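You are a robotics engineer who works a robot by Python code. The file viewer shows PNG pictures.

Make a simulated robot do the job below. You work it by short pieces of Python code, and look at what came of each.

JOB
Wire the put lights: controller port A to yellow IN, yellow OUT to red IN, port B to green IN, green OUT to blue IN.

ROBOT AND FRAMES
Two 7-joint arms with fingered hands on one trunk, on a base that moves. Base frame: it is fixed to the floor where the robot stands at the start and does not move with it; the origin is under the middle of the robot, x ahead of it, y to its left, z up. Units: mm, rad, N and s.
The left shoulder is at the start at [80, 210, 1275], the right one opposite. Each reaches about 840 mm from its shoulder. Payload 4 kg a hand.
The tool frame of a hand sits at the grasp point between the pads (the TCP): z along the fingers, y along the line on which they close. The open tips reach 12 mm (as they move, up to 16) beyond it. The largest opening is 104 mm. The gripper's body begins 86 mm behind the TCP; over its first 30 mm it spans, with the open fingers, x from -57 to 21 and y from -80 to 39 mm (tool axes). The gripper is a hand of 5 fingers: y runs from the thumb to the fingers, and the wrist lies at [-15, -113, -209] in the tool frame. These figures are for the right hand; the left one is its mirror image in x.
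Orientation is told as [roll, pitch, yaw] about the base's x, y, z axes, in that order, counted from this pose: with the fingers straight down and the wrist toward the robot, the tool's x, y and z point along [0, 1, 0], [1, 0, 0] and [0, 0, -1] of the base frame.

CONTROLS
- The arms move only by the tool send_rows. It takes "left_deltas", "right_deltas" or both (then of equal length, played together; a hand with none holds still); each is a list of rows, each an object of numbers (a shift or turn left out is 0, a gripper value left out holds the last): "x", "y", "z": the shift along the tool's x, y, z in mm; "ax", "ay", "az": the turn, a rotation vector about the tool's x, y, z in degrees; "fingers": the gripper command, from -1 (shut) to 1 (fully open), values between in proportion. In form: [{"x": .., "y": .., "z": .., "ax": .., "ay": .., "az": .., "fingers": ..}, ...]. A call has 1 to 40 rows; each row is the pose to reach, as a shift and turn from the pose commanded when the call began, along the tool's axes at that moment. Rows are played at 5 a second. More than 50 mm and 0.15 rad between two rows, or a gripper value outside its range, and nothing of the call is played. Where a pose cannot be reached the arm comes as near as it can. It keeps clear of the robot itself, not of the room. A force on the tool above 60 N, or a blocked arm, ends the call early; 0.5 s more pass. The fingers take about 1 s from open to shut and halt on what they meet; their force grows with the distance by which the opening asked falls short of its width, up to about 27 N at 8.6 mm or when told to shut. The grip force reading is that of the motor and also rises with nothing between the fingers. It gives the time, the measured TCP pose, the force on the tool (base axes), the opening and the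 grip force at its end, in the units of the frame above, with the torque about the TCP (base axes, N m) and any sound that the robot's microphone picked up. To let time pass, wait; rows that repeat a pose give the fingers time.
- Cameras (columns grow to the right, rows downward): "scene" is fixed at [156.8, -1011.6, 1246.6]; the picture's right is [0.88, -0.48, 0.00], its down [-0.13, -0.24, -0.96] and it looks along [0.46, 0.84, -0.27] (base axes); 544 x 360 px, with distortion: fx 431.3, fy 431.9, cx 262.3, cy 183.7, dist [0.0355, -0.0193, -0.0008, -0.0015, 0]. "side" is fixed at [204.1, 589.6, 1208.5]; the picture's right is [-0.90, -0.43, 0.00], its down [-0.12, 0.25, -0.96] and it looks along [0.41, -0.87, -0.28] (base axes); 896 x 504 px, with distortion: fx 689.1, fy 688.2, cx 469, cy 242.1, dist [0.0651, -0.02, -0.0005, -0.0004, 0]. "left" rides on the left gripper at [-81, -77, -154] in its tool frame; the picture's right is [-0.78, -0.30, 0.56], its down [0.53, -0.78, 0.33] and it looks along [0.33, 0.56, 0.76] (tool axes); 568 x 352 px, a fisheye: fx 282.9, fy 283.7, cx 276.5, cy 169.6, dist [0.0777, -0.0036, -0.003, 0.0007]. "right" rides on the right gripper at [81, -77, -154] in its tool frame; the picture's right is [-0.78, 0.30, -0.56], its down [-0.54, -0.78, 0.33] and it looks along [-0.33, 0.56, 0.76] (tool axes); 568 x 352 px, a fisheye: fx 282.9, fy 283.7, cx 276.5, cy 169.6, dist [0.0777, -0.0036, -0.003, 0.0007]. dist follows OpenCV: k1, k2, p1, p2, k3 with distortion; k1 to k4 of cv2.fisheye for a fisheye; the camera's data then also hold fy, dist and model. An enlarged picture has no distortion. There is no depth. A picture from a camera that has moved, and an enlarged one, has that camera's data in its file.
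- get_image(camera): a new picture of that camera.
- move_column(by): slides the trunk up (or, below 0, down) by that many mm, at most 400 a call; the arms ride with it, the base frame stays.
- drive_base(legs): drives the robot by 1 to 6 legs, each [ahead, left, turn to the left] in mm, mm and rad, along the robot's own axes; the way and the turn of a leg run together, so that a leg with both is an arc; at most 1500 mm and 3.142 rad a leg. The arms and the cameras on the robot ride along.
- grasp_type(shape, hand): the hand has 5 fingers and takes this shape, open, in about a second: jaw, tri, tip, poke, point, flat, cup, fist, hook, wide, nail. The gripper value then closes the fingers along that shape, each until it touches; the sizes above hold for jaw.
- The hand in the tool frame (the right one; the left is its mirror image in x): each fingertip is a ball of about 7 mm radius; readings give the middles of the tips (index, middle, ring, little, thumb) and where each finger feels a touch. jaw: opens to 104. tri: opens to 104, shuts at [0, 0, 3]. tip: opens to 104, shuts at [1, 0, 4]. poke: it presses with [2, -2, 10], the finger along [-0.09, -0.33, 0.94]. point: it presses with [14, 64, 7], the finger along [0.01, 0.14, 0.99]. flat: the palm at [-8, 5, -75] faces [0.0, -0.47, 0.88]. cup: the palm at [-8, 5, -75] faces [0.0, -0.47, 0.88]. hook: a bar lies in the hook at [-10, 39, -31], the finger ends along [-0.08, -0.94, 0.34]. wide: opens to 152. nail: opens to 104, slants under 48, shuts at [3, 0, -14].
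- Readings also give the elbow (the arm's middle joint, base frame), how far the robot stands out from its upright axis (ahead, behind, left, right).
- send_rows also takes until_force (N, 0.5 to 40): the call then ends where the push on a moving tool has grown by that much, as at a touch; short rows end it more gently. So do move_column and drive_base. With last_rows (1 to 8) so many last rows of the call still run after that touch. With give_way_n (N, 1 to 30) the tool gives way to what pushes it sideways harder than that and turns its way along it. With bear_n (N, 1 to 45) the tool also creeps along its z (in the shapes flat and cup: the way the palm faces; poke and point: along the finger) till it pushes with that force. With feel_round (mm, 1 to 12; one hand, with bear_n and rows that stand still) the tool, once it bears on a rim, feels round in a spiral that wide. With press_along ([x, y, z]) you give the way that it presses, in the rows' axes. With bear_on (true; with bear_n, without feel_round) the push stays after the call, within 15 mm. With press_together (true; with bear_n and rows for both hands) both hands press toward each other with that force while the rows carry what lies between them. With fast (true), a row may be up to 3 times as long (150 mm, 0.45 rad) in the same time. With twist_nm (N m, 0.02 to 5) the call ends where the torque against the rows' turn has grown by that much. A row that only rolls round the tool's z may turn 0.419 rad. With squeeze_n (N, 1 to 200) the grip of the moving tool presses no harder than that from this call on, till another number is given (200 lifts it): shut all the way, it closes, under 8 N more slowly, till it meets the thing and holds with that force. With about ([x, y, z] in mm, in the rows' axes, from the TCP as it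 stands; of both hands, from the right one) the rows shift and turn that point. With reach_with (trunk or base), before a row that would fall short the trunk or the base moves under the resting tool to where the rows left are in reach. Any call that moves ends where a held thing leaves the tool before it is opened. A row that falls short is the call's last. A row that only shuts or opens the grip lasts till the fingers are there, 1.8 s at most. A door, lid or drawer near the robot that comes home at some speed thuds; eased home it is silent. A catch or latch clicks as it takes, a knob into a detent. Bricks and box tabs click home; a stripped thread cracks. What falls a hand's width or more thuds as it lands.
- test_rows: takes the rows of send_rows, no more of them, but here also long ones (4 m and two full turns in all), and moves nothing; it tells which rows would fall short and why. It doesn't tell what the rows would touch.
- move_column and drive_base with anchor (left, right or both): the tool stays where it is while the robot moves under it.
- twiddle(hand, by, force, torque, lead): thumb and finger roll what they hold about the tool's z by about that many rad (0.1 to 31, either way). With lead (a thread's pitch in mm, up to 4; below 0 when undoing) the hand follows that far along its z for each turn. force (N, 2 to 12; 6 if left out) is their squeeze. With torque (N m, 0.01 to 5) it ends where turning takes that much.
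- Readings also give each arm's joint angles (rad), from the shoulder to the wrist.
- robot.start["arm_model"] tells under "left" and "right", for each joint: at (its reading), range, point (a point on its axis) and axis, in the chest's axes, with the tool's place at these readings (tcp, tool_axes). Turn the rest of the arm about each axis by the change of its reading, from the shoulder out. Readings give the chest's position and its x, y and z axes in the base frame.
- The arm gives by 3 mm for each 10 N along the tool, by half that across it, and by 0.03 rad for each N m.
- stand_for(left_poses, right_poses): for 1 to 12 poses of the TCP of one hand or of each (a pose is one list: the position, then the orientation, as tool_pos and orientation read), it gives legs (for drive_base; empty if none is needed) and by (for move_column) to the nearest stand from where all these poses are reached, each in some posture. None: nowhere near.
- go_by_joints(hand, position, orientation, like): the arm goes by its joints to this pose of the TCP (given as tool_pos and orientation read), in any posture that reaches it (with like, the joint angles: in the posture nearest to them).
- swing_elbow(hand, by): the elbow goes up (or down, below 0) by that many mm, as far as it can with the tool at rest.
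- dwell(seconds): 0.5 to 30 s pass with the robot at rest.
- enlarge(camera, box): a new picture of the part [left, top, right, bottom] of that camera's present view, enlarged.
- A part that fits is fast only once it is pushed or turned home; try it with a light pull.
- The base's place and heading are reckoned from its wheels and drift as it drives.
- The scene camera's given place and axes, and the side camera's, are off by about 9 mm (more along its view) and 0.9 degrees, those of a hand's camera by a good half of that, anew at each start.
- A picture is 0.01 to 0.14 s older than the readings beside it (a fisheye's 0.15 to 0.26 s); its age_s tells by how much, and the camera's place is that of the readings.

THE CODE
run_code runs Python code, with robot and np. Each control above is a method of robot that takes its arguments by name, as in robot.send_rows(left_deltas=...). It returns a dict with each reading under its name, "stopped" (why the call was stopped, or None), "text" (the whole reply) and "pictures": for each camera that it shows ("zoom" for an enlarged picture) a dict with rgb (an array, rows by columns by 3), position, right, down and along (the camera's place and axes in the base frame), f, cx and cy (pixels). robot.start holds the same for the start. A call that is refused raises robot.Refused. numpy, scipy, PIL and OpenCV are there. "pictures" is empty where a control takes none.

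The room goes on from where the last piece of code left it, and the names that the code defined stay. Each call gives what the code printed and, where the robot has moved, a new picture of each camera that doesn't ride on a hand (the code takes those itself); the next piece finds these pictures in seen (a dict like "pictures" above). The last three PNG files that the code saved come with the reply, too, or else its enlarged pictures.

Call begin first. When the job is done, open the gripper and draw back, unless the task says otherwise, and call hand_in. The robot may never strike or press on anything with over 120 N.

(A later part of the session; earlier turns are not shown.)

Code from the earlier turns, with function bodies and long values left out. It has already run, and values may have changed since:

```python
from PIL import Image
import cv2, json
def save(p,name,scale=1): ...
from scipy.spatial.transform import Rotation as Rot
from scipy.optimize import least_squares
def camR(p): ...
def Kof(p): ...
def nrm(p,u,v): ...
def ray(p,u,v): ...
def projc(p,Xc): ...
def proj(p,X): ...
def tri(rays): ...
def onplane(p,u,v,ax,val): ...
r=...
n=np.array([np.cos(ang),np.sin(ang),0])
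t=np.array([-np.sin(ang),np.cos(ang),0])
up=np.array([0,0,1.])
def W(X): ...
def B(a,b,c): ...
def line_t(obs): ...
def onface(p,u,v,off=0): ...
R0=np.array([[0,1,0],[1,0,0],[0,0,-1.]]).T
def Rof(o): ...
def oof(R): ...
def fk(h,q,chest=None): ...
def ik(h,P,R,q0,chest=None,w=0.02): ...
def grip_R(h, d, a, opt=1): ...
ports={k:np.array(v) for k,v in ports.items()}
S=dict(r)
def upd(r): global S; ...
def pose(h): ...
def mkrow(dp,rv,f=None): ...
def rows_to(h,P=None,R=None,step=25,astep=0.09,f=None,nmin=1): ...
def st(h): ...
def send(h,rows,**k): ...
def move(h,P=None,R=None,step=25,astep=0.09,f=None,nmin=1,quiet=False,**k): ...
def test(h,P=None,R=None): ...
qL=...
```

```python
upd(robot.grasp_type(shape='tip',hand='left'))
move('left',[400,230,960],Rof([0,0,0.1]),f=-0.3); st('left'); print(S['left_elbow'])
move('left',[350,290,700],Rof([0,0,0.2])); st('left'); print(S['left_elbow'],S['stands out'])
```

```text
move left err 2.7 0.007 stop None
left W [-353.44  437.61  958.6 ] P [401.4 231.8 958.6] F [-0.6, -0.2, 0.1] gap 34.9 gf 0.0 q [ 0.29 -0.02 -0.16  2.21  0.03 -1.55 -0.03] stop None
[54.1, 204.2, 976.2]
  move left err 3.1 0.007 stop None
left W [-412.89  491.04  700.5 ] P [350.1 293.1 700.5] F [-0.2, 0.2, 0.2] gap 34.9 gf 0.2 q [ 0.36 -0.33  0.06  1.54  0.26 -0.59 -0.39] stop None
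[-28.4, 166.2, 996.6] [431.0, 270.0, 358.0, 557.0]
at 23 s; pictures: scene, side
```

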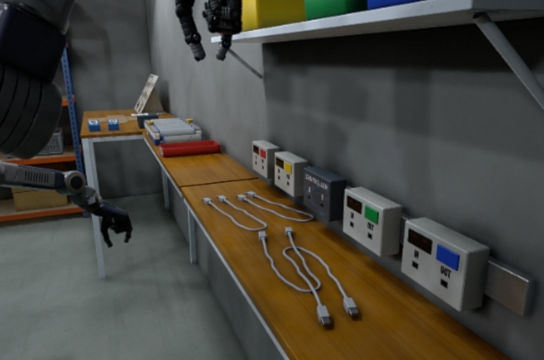

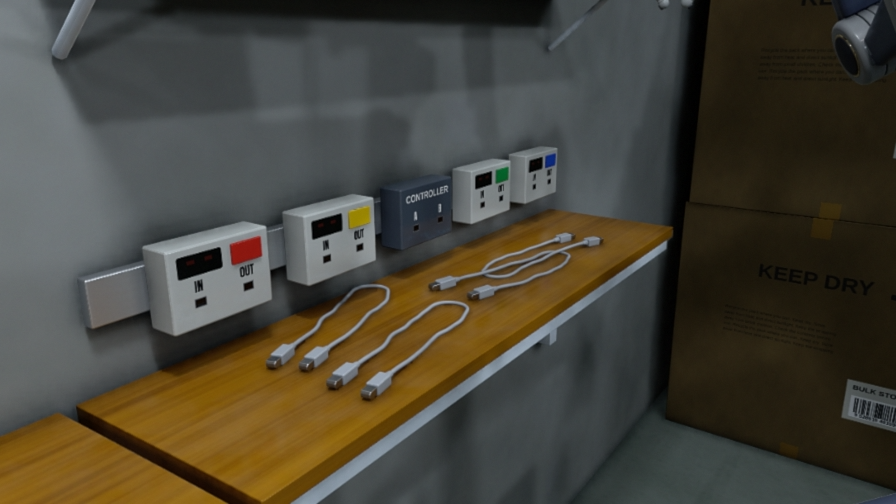

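```python
q0=np.array([0.08,0.59,-0.67,1.09,0.52,-0.73,0.64])
for sh in [(0,130),(20,200),(40,200),(20,260)]:
  ch=np.array([3.4+sh[0],-2.3+sh[1],1275]); print('shift',sh)
  for nm,P,d in [('p1',[694,40,874.],[0.1,1,0]),('p4',[560,50,874.],[0,1,0])]:
    q,e,mg,pts=ik('right',np.array(P),grip_R('right',d,35),q0,ch); print(' ',nm,q,round(e,1),round(mg,2),pts[3]-ch)
  for k in ['redIN','yIN','A']:
   for back in [14,90]:
    q2,e,mg,pts=ik('right',ports[k]-back*n,grip_R('right',n,35),np.array([-0.6,0.94,0.97,0.95,-1.46,-1.12,1.95]),ch); print(' ',k,q2,round(e,1),round(mg,2),pts[3]-ch)
```

```text
shift (0, 130)
  p1 [ 0.21  0.78 -0.54  0.75  0.85 -0.7   0.22] 0.0 0.72 [ 268.69 -260.21 -224.86]
  p4 [ 0.57  0.38 -0.78  1.38  0.7  -0.9   0.27] 0.0 1.11 [ 152.54 -273.05 -282.99]
  redIN [-0.53  1.28  0.3   0.03 -1.17 -1.32  2.63] 18.0 0.0 [ 316.97  -59.11 -101.93]
  redIN [-0.75  1.16  0.76  0.35 -1.56 -1.47  2.55] 0.0 0.31 [ 264.43  -14.83 -133.  ]
  yIN [-0.56  1.01  0.85  0.72 -1.5  -1.2   2.13] 0.0 0.69 [ 279.06  -65.3  -169.97]
  yIN [-0.88  0.88  1.09  1.15 -1.51 -1.19  1.98] 0.0 0.81 [ 207.51  -23.02 -197.06]
  A [-0.35  0.91  0.96  0.99 -1.3  -0.96  1.69] 0.0 0.96 [ 288.34 -114.61 -191.49]
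  A [-0.62  0.78  1.17  1.38 -1.19 -0.98  1.51] 0.0 1.03 [ 233.9   -74.92 -218.45]
shift (20, 200)
  p1 [ 0.42  0.73 -0.62  0.85  0.96 -0.79  0.09] 0.0 0.82 [ 244.39 -295.7  -233.07]
  p4 [ 0.72  0.31 -0.67  1.43  0.79 -1.04  0.02] 0.0 0.96 [ 127.11 -268.   -289.68]
  redIN [-0.53  1.18  0.6   0.26 -1.43 -1.36  2.48] 0.1 0.22 [ 305.7   -62.06 -128.53]
  redIN [-0.9   1.    0.99  0.84 -1.62 -1.35  2.26] 0.0 0.66 [ 216.13   -4.96 -171.82]
  yIN [-0.56  0.93  0.96  0.95 -1.44 -1.09  1.92] 0.0 0.91 [ 267.27  -71.14 -187.44]
  yIN [-0.86  0.81  1.17  1.33 -1.39 -1.1   1.78] 0.0 0.9 [ 201.74  -36.11 -212.04]
  A [-0.22  0.89  0.98  1.04 -1.17 -0.89  1.5 ] 0.0 1.01 [ 294.42 -141.89 -195.98]
  A [-0.45  0.74  1.15  1.42 -1.01 -0.94  1.31] 0.0 1.07 [ 245.26 -107.17 -227.06]
shift (40, 200)
  p1 [ 0.5   0.67 -0.69  0.97  0.93 -0.8   0.14] 0.0 0.93 [ 224.89 -302.74 -243.28]
  p4 [ 0.7   0.23 -0.59  1.5   0.76 -1.09 -0.02] 0.0 0.92 [ 109.44 -249.95 -295.32]
  redIN [-0.64  1.1   0.78  0.49 -1.54 -1.35  2.38] 0.0 0.45 [ 277.22  -40.19 -147.85]
  redIN [-0.99  0.96  1.04  0.95 -1.62 -1.35  2.23] 0.0 0.66 [ 195.22    2.   -178.97]
  yIN [-0.63  0.9   1.03  1.07 -1.43 -1.09  1.87] 0.0 0.92 [ 250.8   -59.54 -194.47]
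  yIN [-0.93  0.77  1.21  1.42 -1.36 -1.12  1.76] 0.0 0.89 [ 184.    -33.36 -219.36]
  A [-0.28  0.85  1.03  1.15 -1.13 -0.89  1.43] 0.0 1.11 [ 283.55 -131.39 -203.75]
  A [-0.5   0.69  1.17  1.5  -0.95 -0.96  1.28] 0.0 1.05 [ 230.61 -104.56 -236.08]
shift (20, 260)
  p1 [ 0.49  0.77 -0.55  0.77  1.04 -0.85 -0.1 ] 0.0 0.73 [ 245.37 -310.03 -226.46]
  p4 [ 0.81  0.36 -0.62  1.36  0.9  -1.12 -0.13] 0.0 0.88 [ 131.69 -282.89 -285.35]
  redIN [-0.55  1.07  0.77  0.54 -1.5  -1.27  2.27] 0.0 0.51 [ 289.24  -62.85 -154.87]
  redIN [-0.89  0.93  1.04  1.01 -1.56 -1.26  2.11] 0.0 0.75 [ 211.91  -15.32 -186.46]
  yIN [-0.45  0.92  0.97  0.98 -1.36 -1.02  1.79] 0.0 0.95 [ 278.59  -93.7  -190.67]
  yIN [-0.73  0.79  1.18  1.37 -1.28 -1.03  1.64] 0.0 0.98 [ 218.81  -55.57 -216.13]
  A [-0.04  0.92  0.92  0.94 -1.1  -0.84  1.42] 0.0 0.91 [ 308.09 -183.28 -189.83]
  A [-0.23  0.76  1.07  1.33 -0.9  -0.9   1.19] 0.0 1.11 [ 266.64 -145.16 -223.87]
at 23 s; pictures: none, as the robot has not moved
```

```python
move('right',[450,-380,1060],grip_R('right',[0,1,0],15),f=-0.3); st('right'); print(S['right_elbow'])
upd(robot.drive_base(legs=[[45,240,0]])); print(S['text'])
```

```text
move right err 2.4 0.004 stop None
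right W [-217.35 -162.87 1059.1 ] P [ 451.2 -381.9 1059.1] F [0.3, -0.5, -0.1] gap 34.6 gf 0.1 q [ 1.44  0.9  -0.96  1.76  1.16 -1.52  0.05] stop None
[92.9, -436.8, 1079.5]
t: 27.5
left_tool_pos: [395.1, 528.2, 699.3]
left_orientation: [0.003, -0.001, 0.196]
left_ft_force: [-0.1, -0.6, 0.2]
left_ft_torque: [0.0, -0.01, 0.01]
left_finger_gap: 34.9
left_finger_force: 0.2
left_shape: tip
left_fingertips: [[-0.5, 24.8, 4.4], [9.2, -3.8, -47.5], [25.1, -6.4, -55.2], [35.9, -8.4, -60.5], [0.3, -25.6, 2.7]]
left_joint angles: [0.36, -0.33, 0.054, 1.538, 0.257, -0.585, -0.379]
left_elbow: [17.1, 402.4, 995.9]
right_tool_pos: [495.3, -144.6, 1060.3]
right_orientation: [0.258, -0.001, 0.004]
right_ft_force: [0.4, 0.1, 0.1]
right_ft_torque: [0.0, -0.02, 0.03]
right_finger_gap: 34.6
right_finger_force: 0.0
right_shape: tip
right_fingertips: [[0.1, 24.8, 4.3], [-8.2, -4.1, -46.6], [-25.0, -7.3, -54.7], [-37.1, -7.9, -61.3], [0.3, -25.9, 2.7]]
right_joint angles: [1.436, 0.899, -0.958, 1.765, 1.161, -1.525, 0.052]
right_elbow: [135.9, -202.4, 1077.2]
trunk travel left (down, up): [-651.0, 189.0]
robot x, y, heading: [46.8, 237.6, -0.003]
stands out: [500.0, 270.0, 358.0, 508.0]
chest position: [45.7, 236.7, 1275.1]
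chest axes: [[1.0, -0.0016, -0.0017], [0.0016, 1.0, -0.0002], [0.0017, 0.0002, 1.0]]
at 28 s; pictures: scene, side
```

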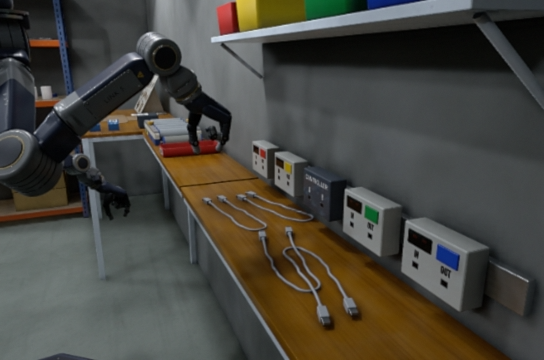

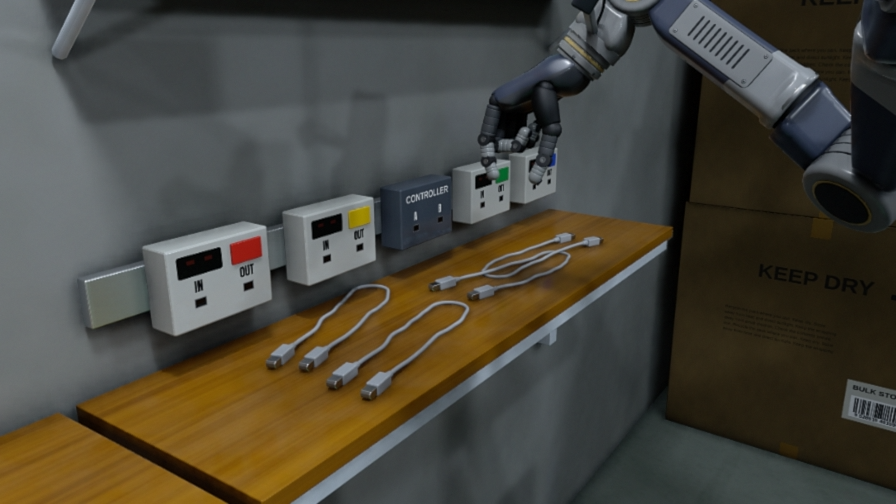

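```python
RI=grip_R('right',n,35)
move('right',B(-130,150,1010),grip_R('right',t,35)); st('right')
move('right',B(-110,150,990),RI); st('right'); print(S['right_elbow'])
def img(c): return robot.get_image(camera=c)['pictures'][c]
SZ={'right':(568,352),'left':(568,352),'side':(896,504),'scene':(544,360)}
def zoom(c,X,p=None,k=6):
    p=p or (img(c) if c in('left','right') else robot.start['pictures'][c])
    u,v=proj(p,X)[0]; w,h=SZ[c]; a,b=w/k/2,h/k/2
    u=np.clip(u,a,w-a); v=np.clip(v,b,h-b)
    return robot.enlarge(camera=c,box=[int(round(u-a)),int(round(v-b)),int(round(u+a)),int(round(v+b))])['pictures']['zoom']
p=img('right'); save(p,'a.png',2)
z=zoom('right',ports['yIN'],p); save(z,'b.png',2); print({a:b for a,b in z.items() if a!='rgb'},z['rgb'].shape); print({a:b for a,b in p.items() if a!='rgb'})
print(proj(z,ports['yIN']))
```

```text
move right err 2.7 0.003 stop None
right W [-131.58  148.18 1008.7 ] P [ 580.1  -86.1 1008.7] F [0.7, -0.8, -0.4] gap 34.6 gf 0.1 q [ 1.22  0.75 -0.94  1.51  1.16 -1.25  0.19] stop None
  move right err 1.8 0.007 stop None
right W [-108.24  150.3   990.1 ] P [603.5 -87.3 990.1] F [-0.2, 0.5, 0.1] gap 34.6 gf 0.0 q [ 0.6   0.6  -0.92  1.62 -0.37 -1.77  2.08] stop None
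[245.3, -81.4, 1023.5]
{'position': array([ 592.6,   -8.2, 1163.4]), 'right': array([-0.99, -0.15,  0.01]), 'down': array([-0.13,  0.81, -0.58]), 'along': array([ 0.08, -0.57, -0.82]), 'f': 1332.7, 'cx': 972.1, 'cy': -73.5, 'age_s': 0.171} (568, 568, 3)
{'position': array([ 592.6,   -8.2, 1163.4]), 'right': array([-0.99, -0.15,  0.01]), 'down': array([-0.13,  0.81, -0.58]), 'along': array([ 0.08, -0.57, -0.82]), 'f': 282.9, 'cx': 276.5, 'cy': 169.6, 'fy': 283.7, 'dist': array([ 0.08, -0.  , -0.  ,  0.  ]), 'model': 'fisheye', 'age_s': 0.171}
[[307.28 270.5 ]]
at 34 s; pictures: scene, side, a.png, b.png
```

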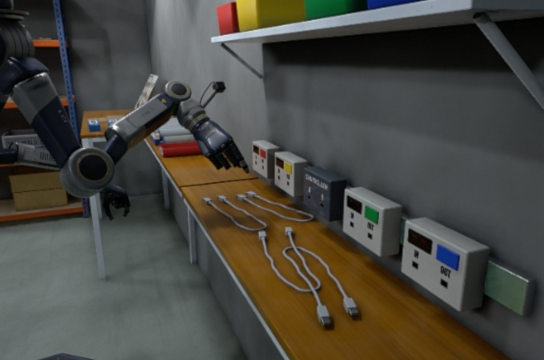

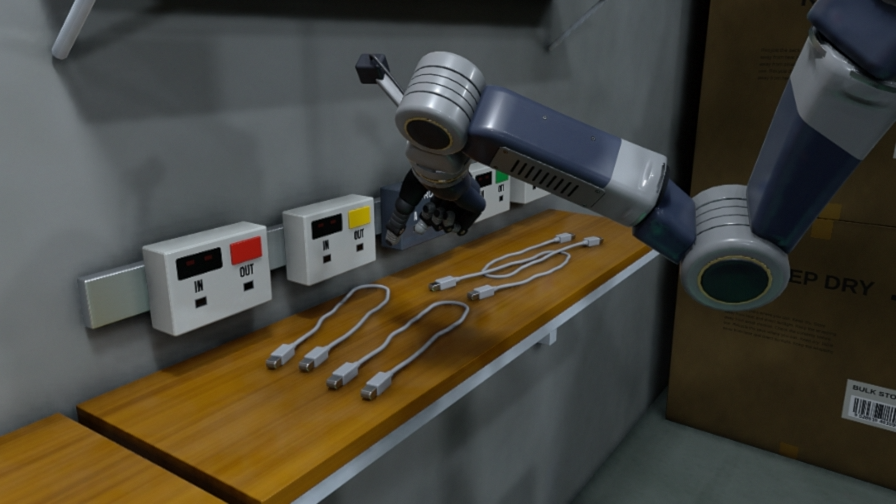

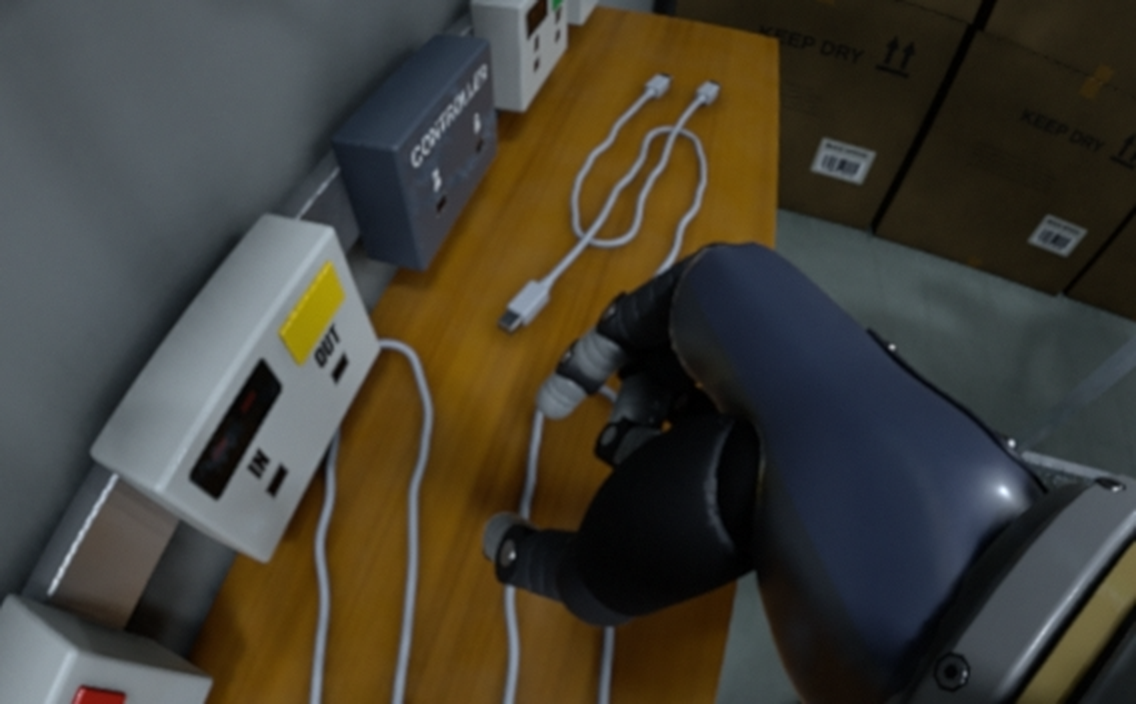

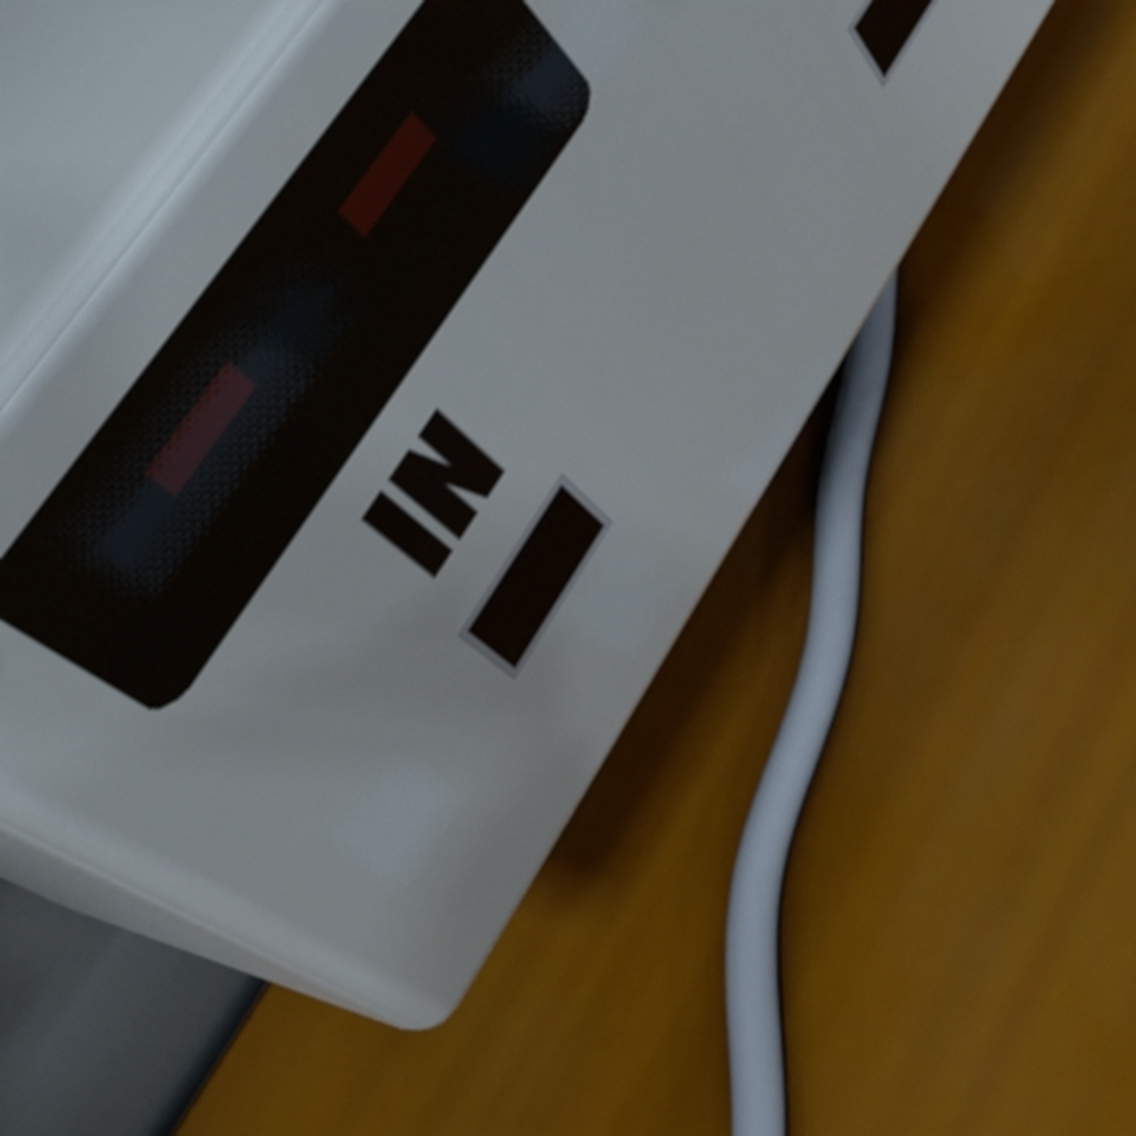

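```python
def zoom(c,X,p=None,k=6):
    p=p or (img(c) if c in('left','right') else robot.start['pictures'][c])
    u,v=proj(p,X)[0]; w,h=SZ[c]; a,b=w/k/2,h/k/2
    if c in('left','right'): b=a
    u=np.clip(u,a,w-a); v=np.clip(v,b,h-b)
    return robot.enlarge(camera=c,box=[int(round(u-a)),int(round(v-b)),int(round(u+a)),int(round(v+b))])['pictures']['zoom']
def rectify(z,C,e1,e2,hw,hh,res=0.1):
    a=np.arange(-hw,hw+res/2,res); b=np.arange(-hh,hh+res/2,res)
    A,Bq=np.meshgrid(a,b); X=C+A[...,None]*e1+Bq[...,None]*e2
    uv=proj(z,X.reshape(-1,3)).reshape(A.shape+(2,)).astype(np.float32)
    return cv2.remap(np.asarray(z['rgb']).astype(np.uint8),uv[...,0],uv[...,1],cv2.INTER_LINEAR,borderValue=(128,128,128))
def find_port(z,C,hw=25,hh=35):
    res=0.1; im=rectify(z,C,-t,-up,hw,hh,res); g=cv2.cvtColor(im,cv2.COLOR_RGB2GRAY).astype(np.float32)
    T=np.ones((125,161),np.float32); T[14:111,15:146]=0; T=cv2.GaussianBlur(T,(0,0),2)
    m=cv2.matchTemplate(g,T,cv2.TM_CCOEFF_NORMED); _,sc,_,(x,y)=cv2.minMaxLoc(m); x+=80;y+=62
    sub=g[max(0,y-75):y+76,max(0,x-95):x+96]
    if sub.shape!=(151,191): return None,0,im,None
    dark=np.median(sub[55:95,70:120]); 
    def edge(pr):  # pr runs from inside to outside
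        mx=pr.max(); th=(dark+mx)/2; i=np.argmax(pr>th)
        return i-1+(th-pr[i-1])/(pr[i]-pr[i-1]+1e-9)
    hp=sub[55:96].mean(0); vp=sub[:,65:126].mean(1)
    xr=edge(hp[95:]); xl=edge(hp[95::-1]); yd=edge(vp[75:]); yu=edge(vp[75::-1])
    x+=(xr-xl)/2; y+=(yd-yu)/2
    X=C-t*(x*res-hw)-up*(y*res-hh)
    return proj(z,X)[0],sc,im,((xr+xl)*res,(yd+yu)*res)
OBS=[]
def sight(h,names,tag=None,store=OBS):
    p=img(h); Pt,Rt=pose(h)
    for k in names:
        u,v=proj(p,ports[k])[0]
        if not(15<u<553 and 15<v<337): continue
        z=zoom(h,ports[k],p); uv,sc,im,sz=find_port(z,ports[k])
        print('  ',k,'sc %.2f'%sc,uv,None if sz is None else np.array(sz))
        if sc>0.6: store.append(dict(h=h,k=k,z={a:b for a,b in z.items() if a!='rgb'},uv=uv,Pt=Pt,Rt=Rt,sc=sc,tag=tag))
sight('right',['yIN','yOUT','A','B'])
for P,R in [(B(-140,330,980),grip_R('right',n,50)),(B(-150,200,950),grip_R('right',n,65)),(B(-120,30,970),grip_R('right',n,50))]:
    move('right',P,R); sight('right',['redIN','yIN','yOUT','A','B'])
```

```text
yIN sc 0.91 [275.28 277.45] [12.39  8.58]
   yOUT sc 0.92 [263.58 300.71] [12.43  8.61]
   A sc 0.64 [279.54 331.1 ] [12.26  8.45]
   B sc 0.62 [276.85 333.99] [12.02  8.61]
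  move right err 2.2 0.006 stop None
   redIN sc 0.95 [293.42 299.01] [12.85  8.87]
   yIN sc 0.94 [276.19 329.31] [12.61  8.76]
   yOUT sc 0.94 [279.65 329.28] [12.67  8.8 ]
   A sc 0.63 [281.67 296.68] [12.26  8.69]
   B sc 0.69 [277.24 203.75] [11.67  8.47]
  move right err 4.8 0.006 stop None
   yIN sc 0.94 [286.71 295.97] [12.76  8.86]
   yOUT sc 0.94 [278.23 311.24] [12.73  8.84]
   A sc 0.67 [291.79 326.94] [12.5   8.78]
   B sc 0.68 [287.26 329.43] [12.29  8.7 ]
  move right err 2.8 0.009 stop None
   yOUT sc 0.94 [287.89 265.25] [12.67  8.75]
   A sc 0.66 [279.59 307.98] [12.68  8.76]
   B sc 0.63 [276.59 324.18] [12.63  8.79]
at 39 s; pictures: scene, side, 062_zoom.png, 063_zoom.png, 064_zoom.png
```

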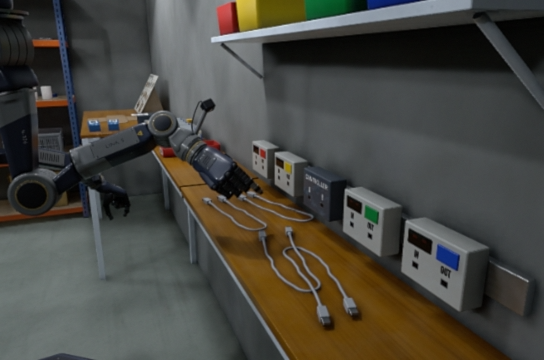

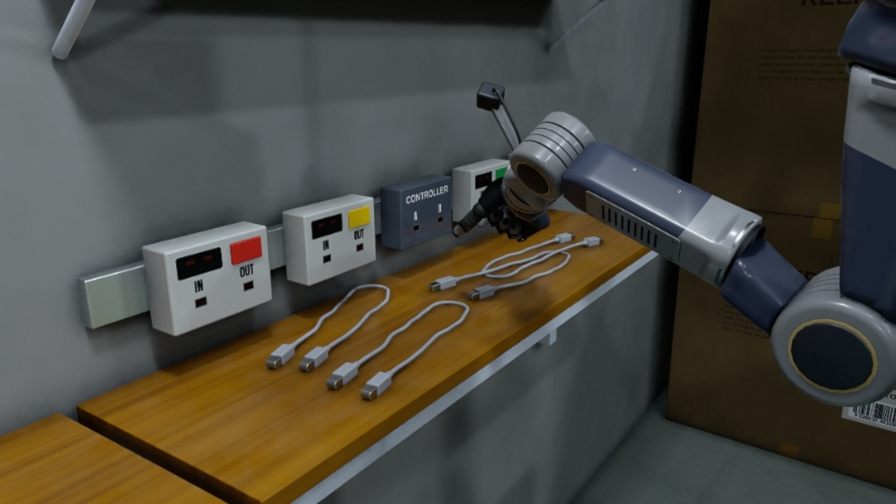

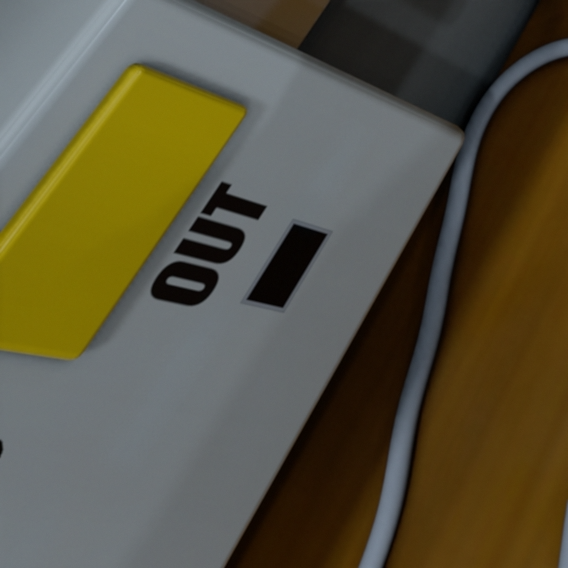

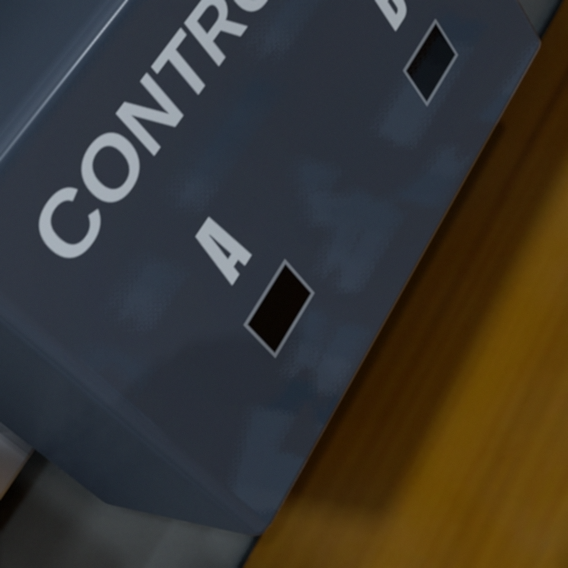

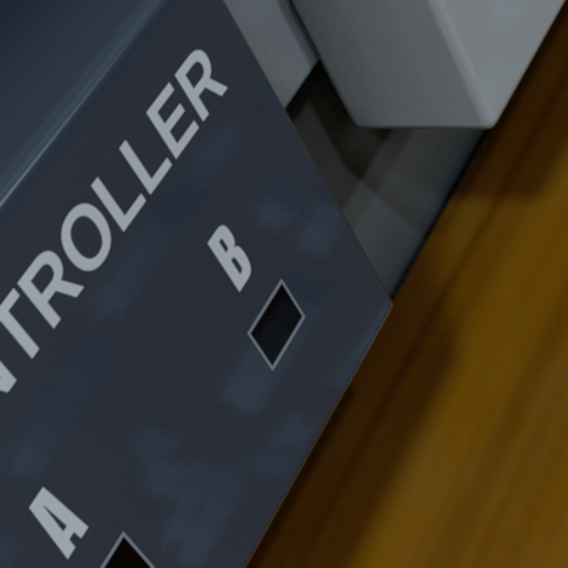

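```python
def dirv(deg): return n*np.cos(np.radians(deg))+t*np.sin(np.radians(deg))
for P,R in [(B(-130,60,990),grip_R('right',dirv(45),35)),(B(-170,80,980),grip_R('right',dirv(90),35)),(B(-170,220,960),grip_R('right',dirv(90),10)),(B(-150,300,1000),grip_R('right',dirv(60),45)),(B(-170,160,1020),grip_R('right',dirv(110),30))]:
    move('right',P,R); sight('right',['redIN','yIN','yOUT','A','B'])
```

```text
move right err 3.6 0.003 stop None
   yIN sc 0.96 [289.   287.92] [12.94  8.97]
   yOUT sc 0.96 [275.24 299.58] [13.03  9.04]
   A sc 0.79 [263.45 321.69] [13.07  8.97]
   B sc 0.77 [250.28 327.75] [13.01  9.01]
  move right err 2.4 0.006 stop None
   redIN sc 0.96 [320.64 333.42] [13.03  9.09]
   yIN sc 0.97 [305.1  324.16] [13.11  9.12]
   yOUT sc 0.97 [284.46 318.56] [13.16  9.17]
   A sc 0.81 [256.85 334.56] [13.16  9.07]
   B sc 0.82 [245.55 331.93] [13.13  9.04]
  move right err 2.5 0.007 stop None
   redIN sc 0.97 [281.66 170.52] [13.26  9.22]
   yIN sc 0.97 [254.53 329.85] [13.21  9.17]
   yOUT sc 0.54 [309.06 272.45] [-2.44 11.28]
   A sc 0.61 [241.79 315.04] [ 6.61 11.19]
   B sc 0.62 [225.71 290.59] [3.87 9.15]
  move right err 3.3 0.005 stop None
   redIN sc 0.96 [274.68 298.62] [13.13  9.09]
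   yIN sc 0.96 [259.49 323.14] [13.34  9.1 ]
   yOUT sc 0.95 [254.23 333.9 ] [13.5   9.16]
   A sc 0.87 [240.57 354.67] [13.26  8.86]
   B sc 0.88 [228.84 357.46] [13.08  8.72]
  move right err 2.9 0.004 stop None
   redIN sc 0.97 [298.33 335.06] [13.29  9.23]
   yIN sc 0.00 None None
   yOUT sc 0.00 None None
   A sc 0.42 [387.13 248.12] [7.92 6.88]
   B sc 0.56 [324.89 257.63] [6.46 4.82]
at 52 s; pictures: scene, side, 097_zoom.png, 098_zoom.png, 099_zoom.png
```

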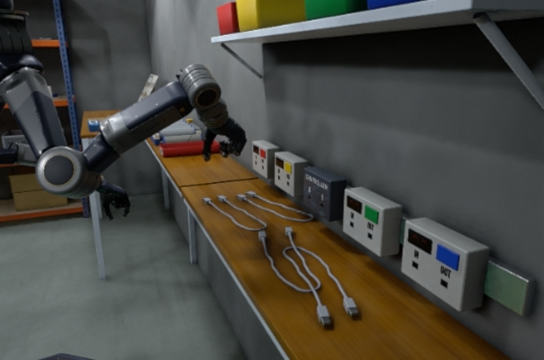

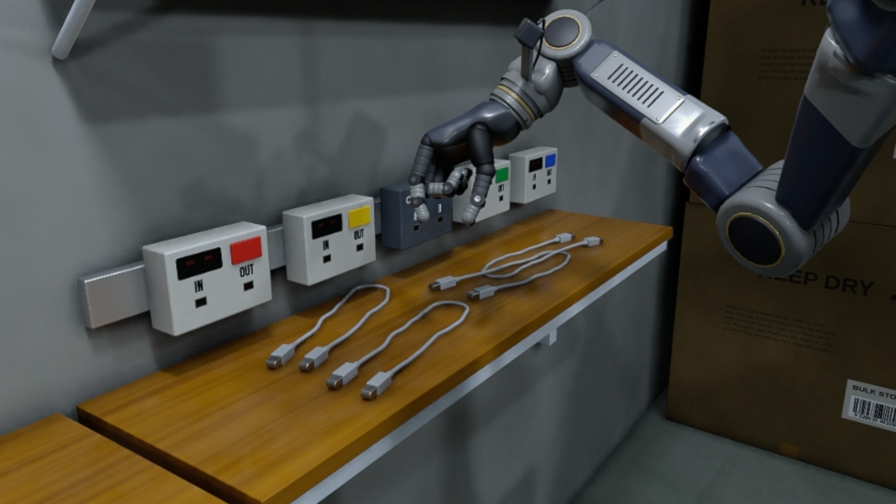

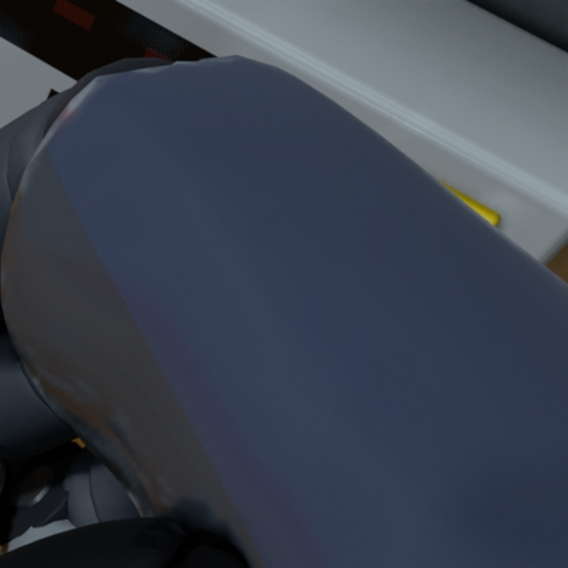

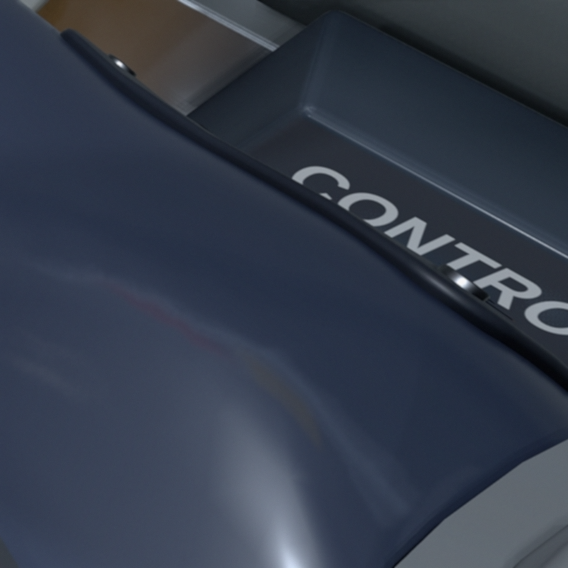

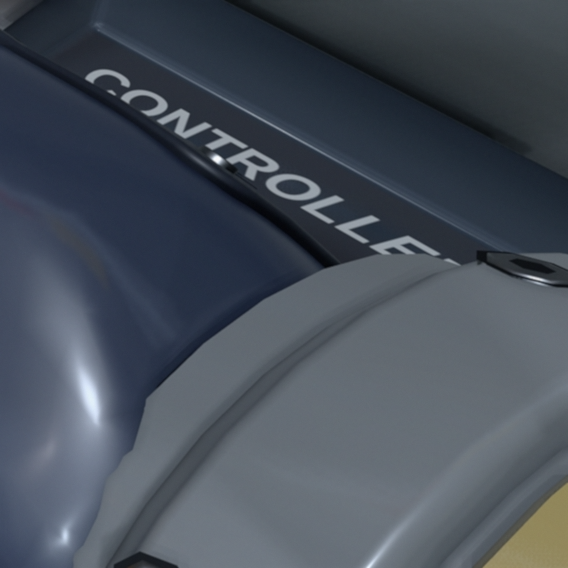

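```python
def fit_he(obs,prior=True):
    names=sorted(set(o['k'] for o in obs))
    def res(x,det=False):
        out=[]
        for o in obs:
            z=o['z']; Rc=camR(z); X=x[6+3*names.index(o['k']):][:3]
            Xc=(X-(z['position']+Rc@x[:3]))@(Rc@Rot.from_rotvec(x[3:6]).as_matrix())
            out+=list((projc(z,Xc)[0]-o['uv'])/z['f']*Xc[2])
        if det: return np.array(out).reshape(-1,2)
        return np.r_[np.array(out)/0.6,x[:3]/4,x[3:6]/0.008]
    x0=np.r_[np.zeros(6),np.concatenate([ports[k] for k in names])]
    s=least_squares(res,x0,loss='soft_l1',x_scale='jac')
    cov=np.linalg.inv(s.jac.T@s.jac)
    return s.x,names,res(s.x,True),np.sqrt(np.diag(cov))
x,names,rs,sd=fit_he(OBS)
print(x[:3],np.degrees(x[3:6]),sd[:3],np.degrees(sd[3:6]))
for i,k in enumerate(names): print(k,x[6+3*i:9+3*i],W(x[6+3*i:9+3*i]),sd[6+3*i:9+3*i])
for o,e in zip(OBS,rs): print(o['k'],e,o['Pt'])
```

```text
[ 2.11 -1.3   6.9 ] [ 0.64  0.22 -0.63] [1.   1.22 1.2 ] [0.18 0.16 0.11]
A [ 690.76 -252.55  945.22] [  1.51  -0.94 945.22] [0.71 0.74 0.98]
B [ 683.65 -312.1   944.68] [  2.89 -60.9  944.68] [1.01 1.05 1.13]
redIN [741.66 103.47 942.04] [  1.55 358.7  942.04] [1.05 0.67 1.19]
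yIN [715.57 -74.94 944.08] [  0.95 178.39 944.08] [0.73 0.59 1.12]
yOUT [ 707.36 -134.42  944.08] [  1.24 118.34 944.08] [0.69 0.58 1.22]
yIN [-1.49  0.4 ] [603.5 -87.3 990.1]
yOUT [-0.71 -0.15] [603.5 -87.3 990.1]
A [ 0.1  -0.74] [603.5 -87.3 990.1]
B [-0.54 -0.52] [603.5 -87.3 990.1]
redIN [-1.38 -0.14] [596.4  96.8 980.8]
yIN [ 0.3  -1.28] [596.4  96.8 980.8]
yOUT [ 0.58 -1.21] [596.4  96.8 980.8]
A [ 0.83 -1.38] [596.4  96.8 980.8]
B [ 0.33 -0.28] [596.4  96.8 980.8]
yIN [-0.21  0.36] [571.  -35.  946.5]
yOUT [0.34 0.33] [571.  -35.  946.5]
A [0.41 0.27] [571.  -35.  946.5]
B [0.22 1.34] [571.  -35.  946.5]
yOUT [-0.21  0.49] [ 576.5 -205.6  972.1]
A [-0.17  0.1 ] [ 576.5 -205.6  972.1]
B [-0.42  0.26] [ 576.5 -205.6  972.1]
yIN [ 1.45 -0.38] [ 566.4 -171.4  990.5]
yOUT [ 1.78 -0.17] [ 566.4 -171.4  990.5]
A [1.48 0.15] [ 566.4 -171.4  990.5]
B [0.98 0.3 ] [ 566.4 -171.4  990.5]
redIN [0.17 0.13] [ 532.6 -150.4  979.3]
yIN [-0.44  0.24] [ 532.6 -150.4  979.3]
yOUT [-0.19  0.6 ] [ 532.6 -150.4  979.3]
A [-0.26  0.49] [ 532.6 -150.4  979.3]
B [-0.44  0.43] [ 532.6 -150.4  979.3]
redIN [ 0.26 -0.63] [553.2  -7.8 958.6]
yIN [ 0.39 -0.05] [553.2  -7.8 958.6]
A [-0.46 -0.96] [553.2  -7.8 958.6]
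B [1.36 1.29] [553.2  -7.8 958.6]
redIN [2.11 4.96] [ 580.6   67.7 1001.6]
yIN [-0.01  0.76] [ 580.6   67.7 1001.6]
yOUT [-0.54 -0.45] [ 580.6   67.7 1001.6]
A [-1.7  -3.46] [ 580.6   67.7 1001.6]
B [-3.43 -4.76] [ 580.6   67.7 1001.6]
redIN [-0.77  0.05] [ 544.6  -71.  1021.9]
at 52 s; pictures: none, as the robot has not moved
```

```python
HE={'right':x[:6].copy(),'left':np.zeros(6)}
for i,k in enumerate(names): ports[k]=x[6+3*i:9+3*i].copy()
def corr(z,h):
    z=dict(z); Rc=camR(z); xx=HE[h]; z['position']=np.array(z['position'])+Rc@xx[:3]
    R2=Rc@Rot.from_rotvec(xx[3:6]).as_matrix(); z['right'],z['down'],z['along']=R2.T; return z
def img(c):
    p=robot.get_image(camera=c)['pictures'][c]
    return corr(p,c) if c in HE else p
def zoom(c,X,p=None,k=6):
    p=p or (img(c) if c in('left','right') else robot.start['pictures'][c])
    u,v=proj(p,X)[0]; w,h=SZ[c]; a,b=w/k/2,h/k/2
    if c in('left','right'): b=a
    u=np.clip(u,a,w-a); v=np.clip(v,b,h-b)
    z=robot.enlarge(camera=c,box=[int(round(u-a)),int(round(v-b)),int(round(u+a)),int(round(v+b))])['pictures']['zoom']
    return corr(z,c) if c in HE else z
move('right',B(-110,215,930),grip_R('right',t,35)); st('right')
p=img('right'); save(p,'a.png',2)
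z=zoom('right',B(-100,285,870),p,k=2.5); save(z,'b.png',2)
zs=zoom('side',pose('right')[0]+[0,-20,40],k=3); save(zs,'c.png')
```

```text
  move right err 3.5 0.007 stop None
right W [-110.21  212.85  927.2 ] P [610.4 -25.1 927.2] F [0.6, -0.9, 0.5] gap 34.6 gf 0.0 q [ 0.9   0.51 -0.68  1.41  0.89 -1.15  0.09] stop None
at 54 s; pictures: scene, side, a.png, b.png, c.png
```

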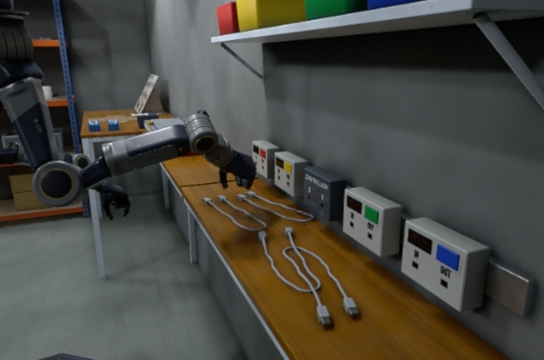

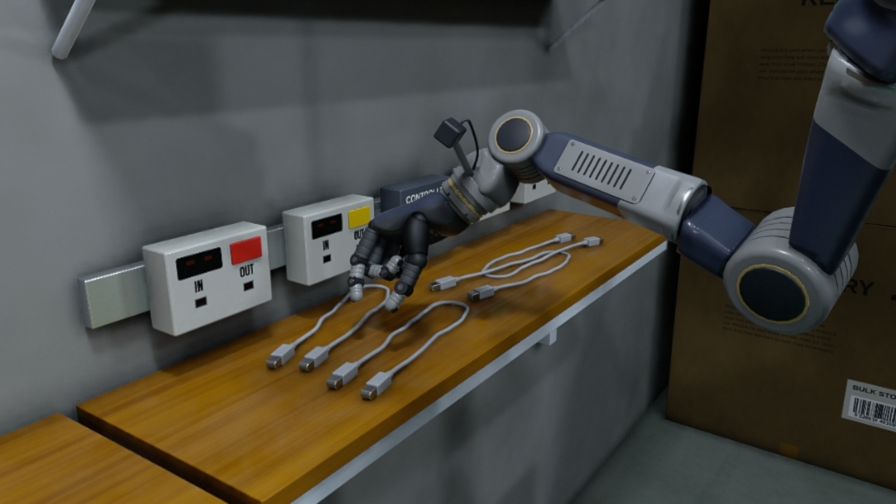

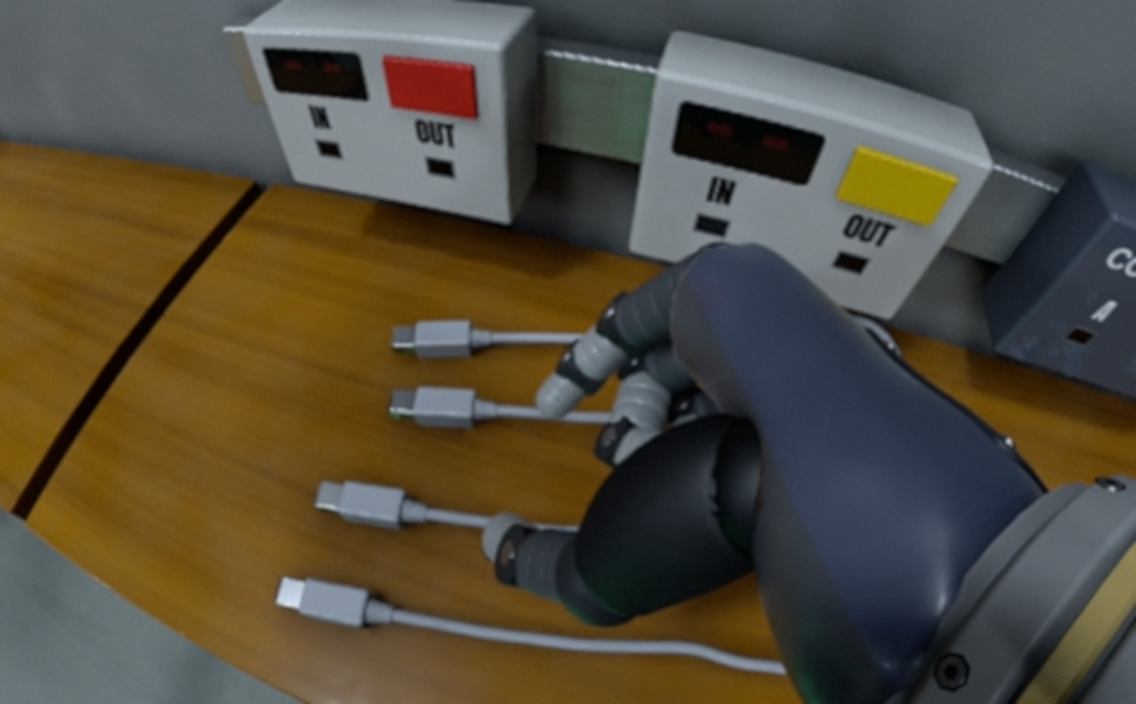

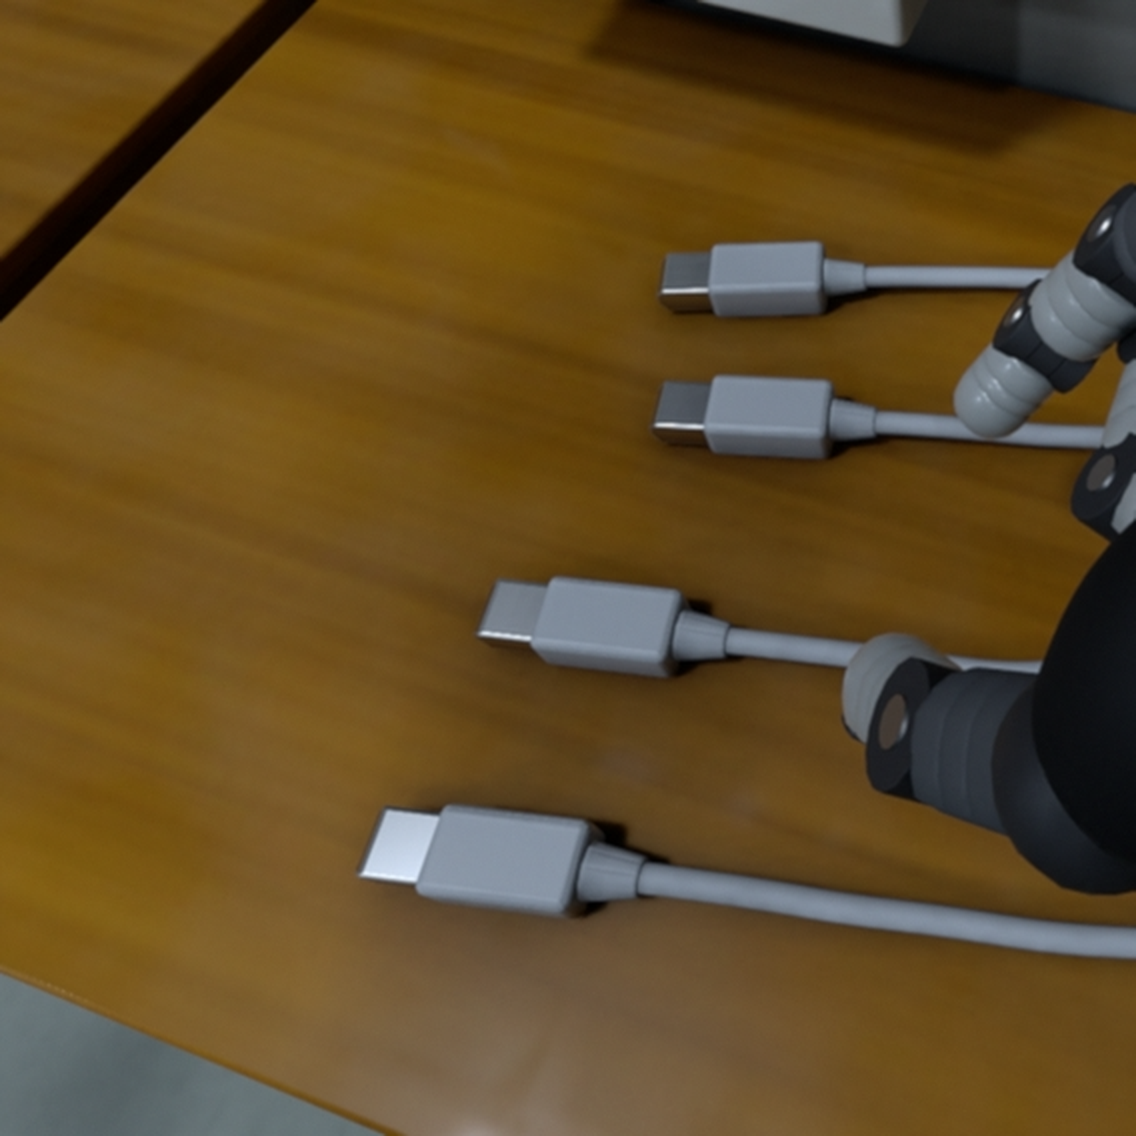

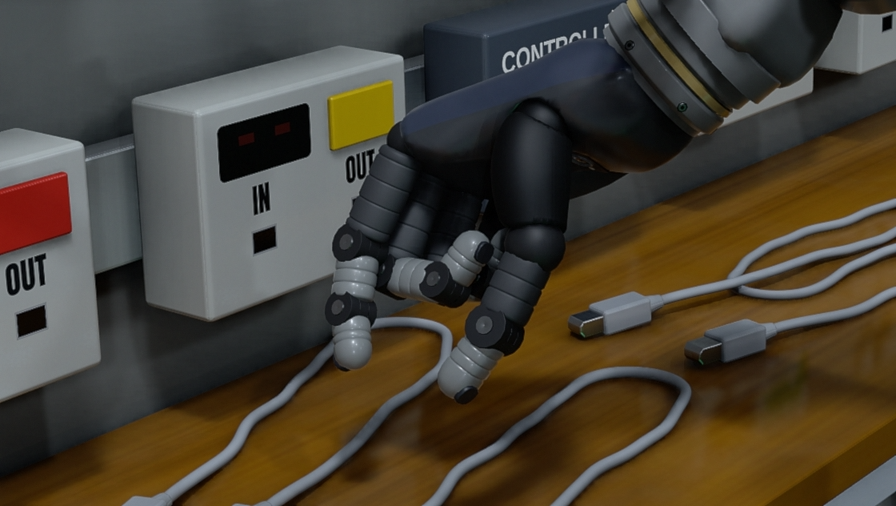

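```python
zp=z
Pt,Rt=pose('right')
zs=zoom('scene',Pt+[0,-40,20],k=6); 
im=np.array(zs['rgb']).astype(np.uint8); im=cv2.resize(im,None,fx=2,fy=2,interpolation=cv2.INTER_CUBIC); im=(255*(im/255.)**0.6).astype(np.uint8)
for f in S['right_fingertips']:
    u,v=proj(zs,Pt+Rt@np.array(f))[0]; cv2.circle(im,(int(2*u),int(2*v)),4,(255,0,0),-1)
Image.fromarray(im).save('a.png')
im=np.array(zp['rgb']).astype(np.uint8); im=cv2.resize(im,None,fx=2,fy=2,interpolation=cv2.INTER_CUBIC)
for f in S['right_fingertips']:
    X=Pt+Rt@np.array(f); u,v=proj(zp,X)[0]; cv2.circle(im,(int(2*u),int(2*v)),int(2*7*zp['f']/((X-zp['position'])@zp['along'])),(255,0,0),1)
Image.fromarray(im).save('b.png')
print(S['right_fingertips'])
```

```text
[[0.1, 24.8, 4.3], [-8.2, -4.1, -46.6], [-25.0, -7.3, -54.7], [-37.1, -7.9, -61.3], [0.3, -25.9, 2.7]]
at 54 s; pictures: a.png, b.png
```

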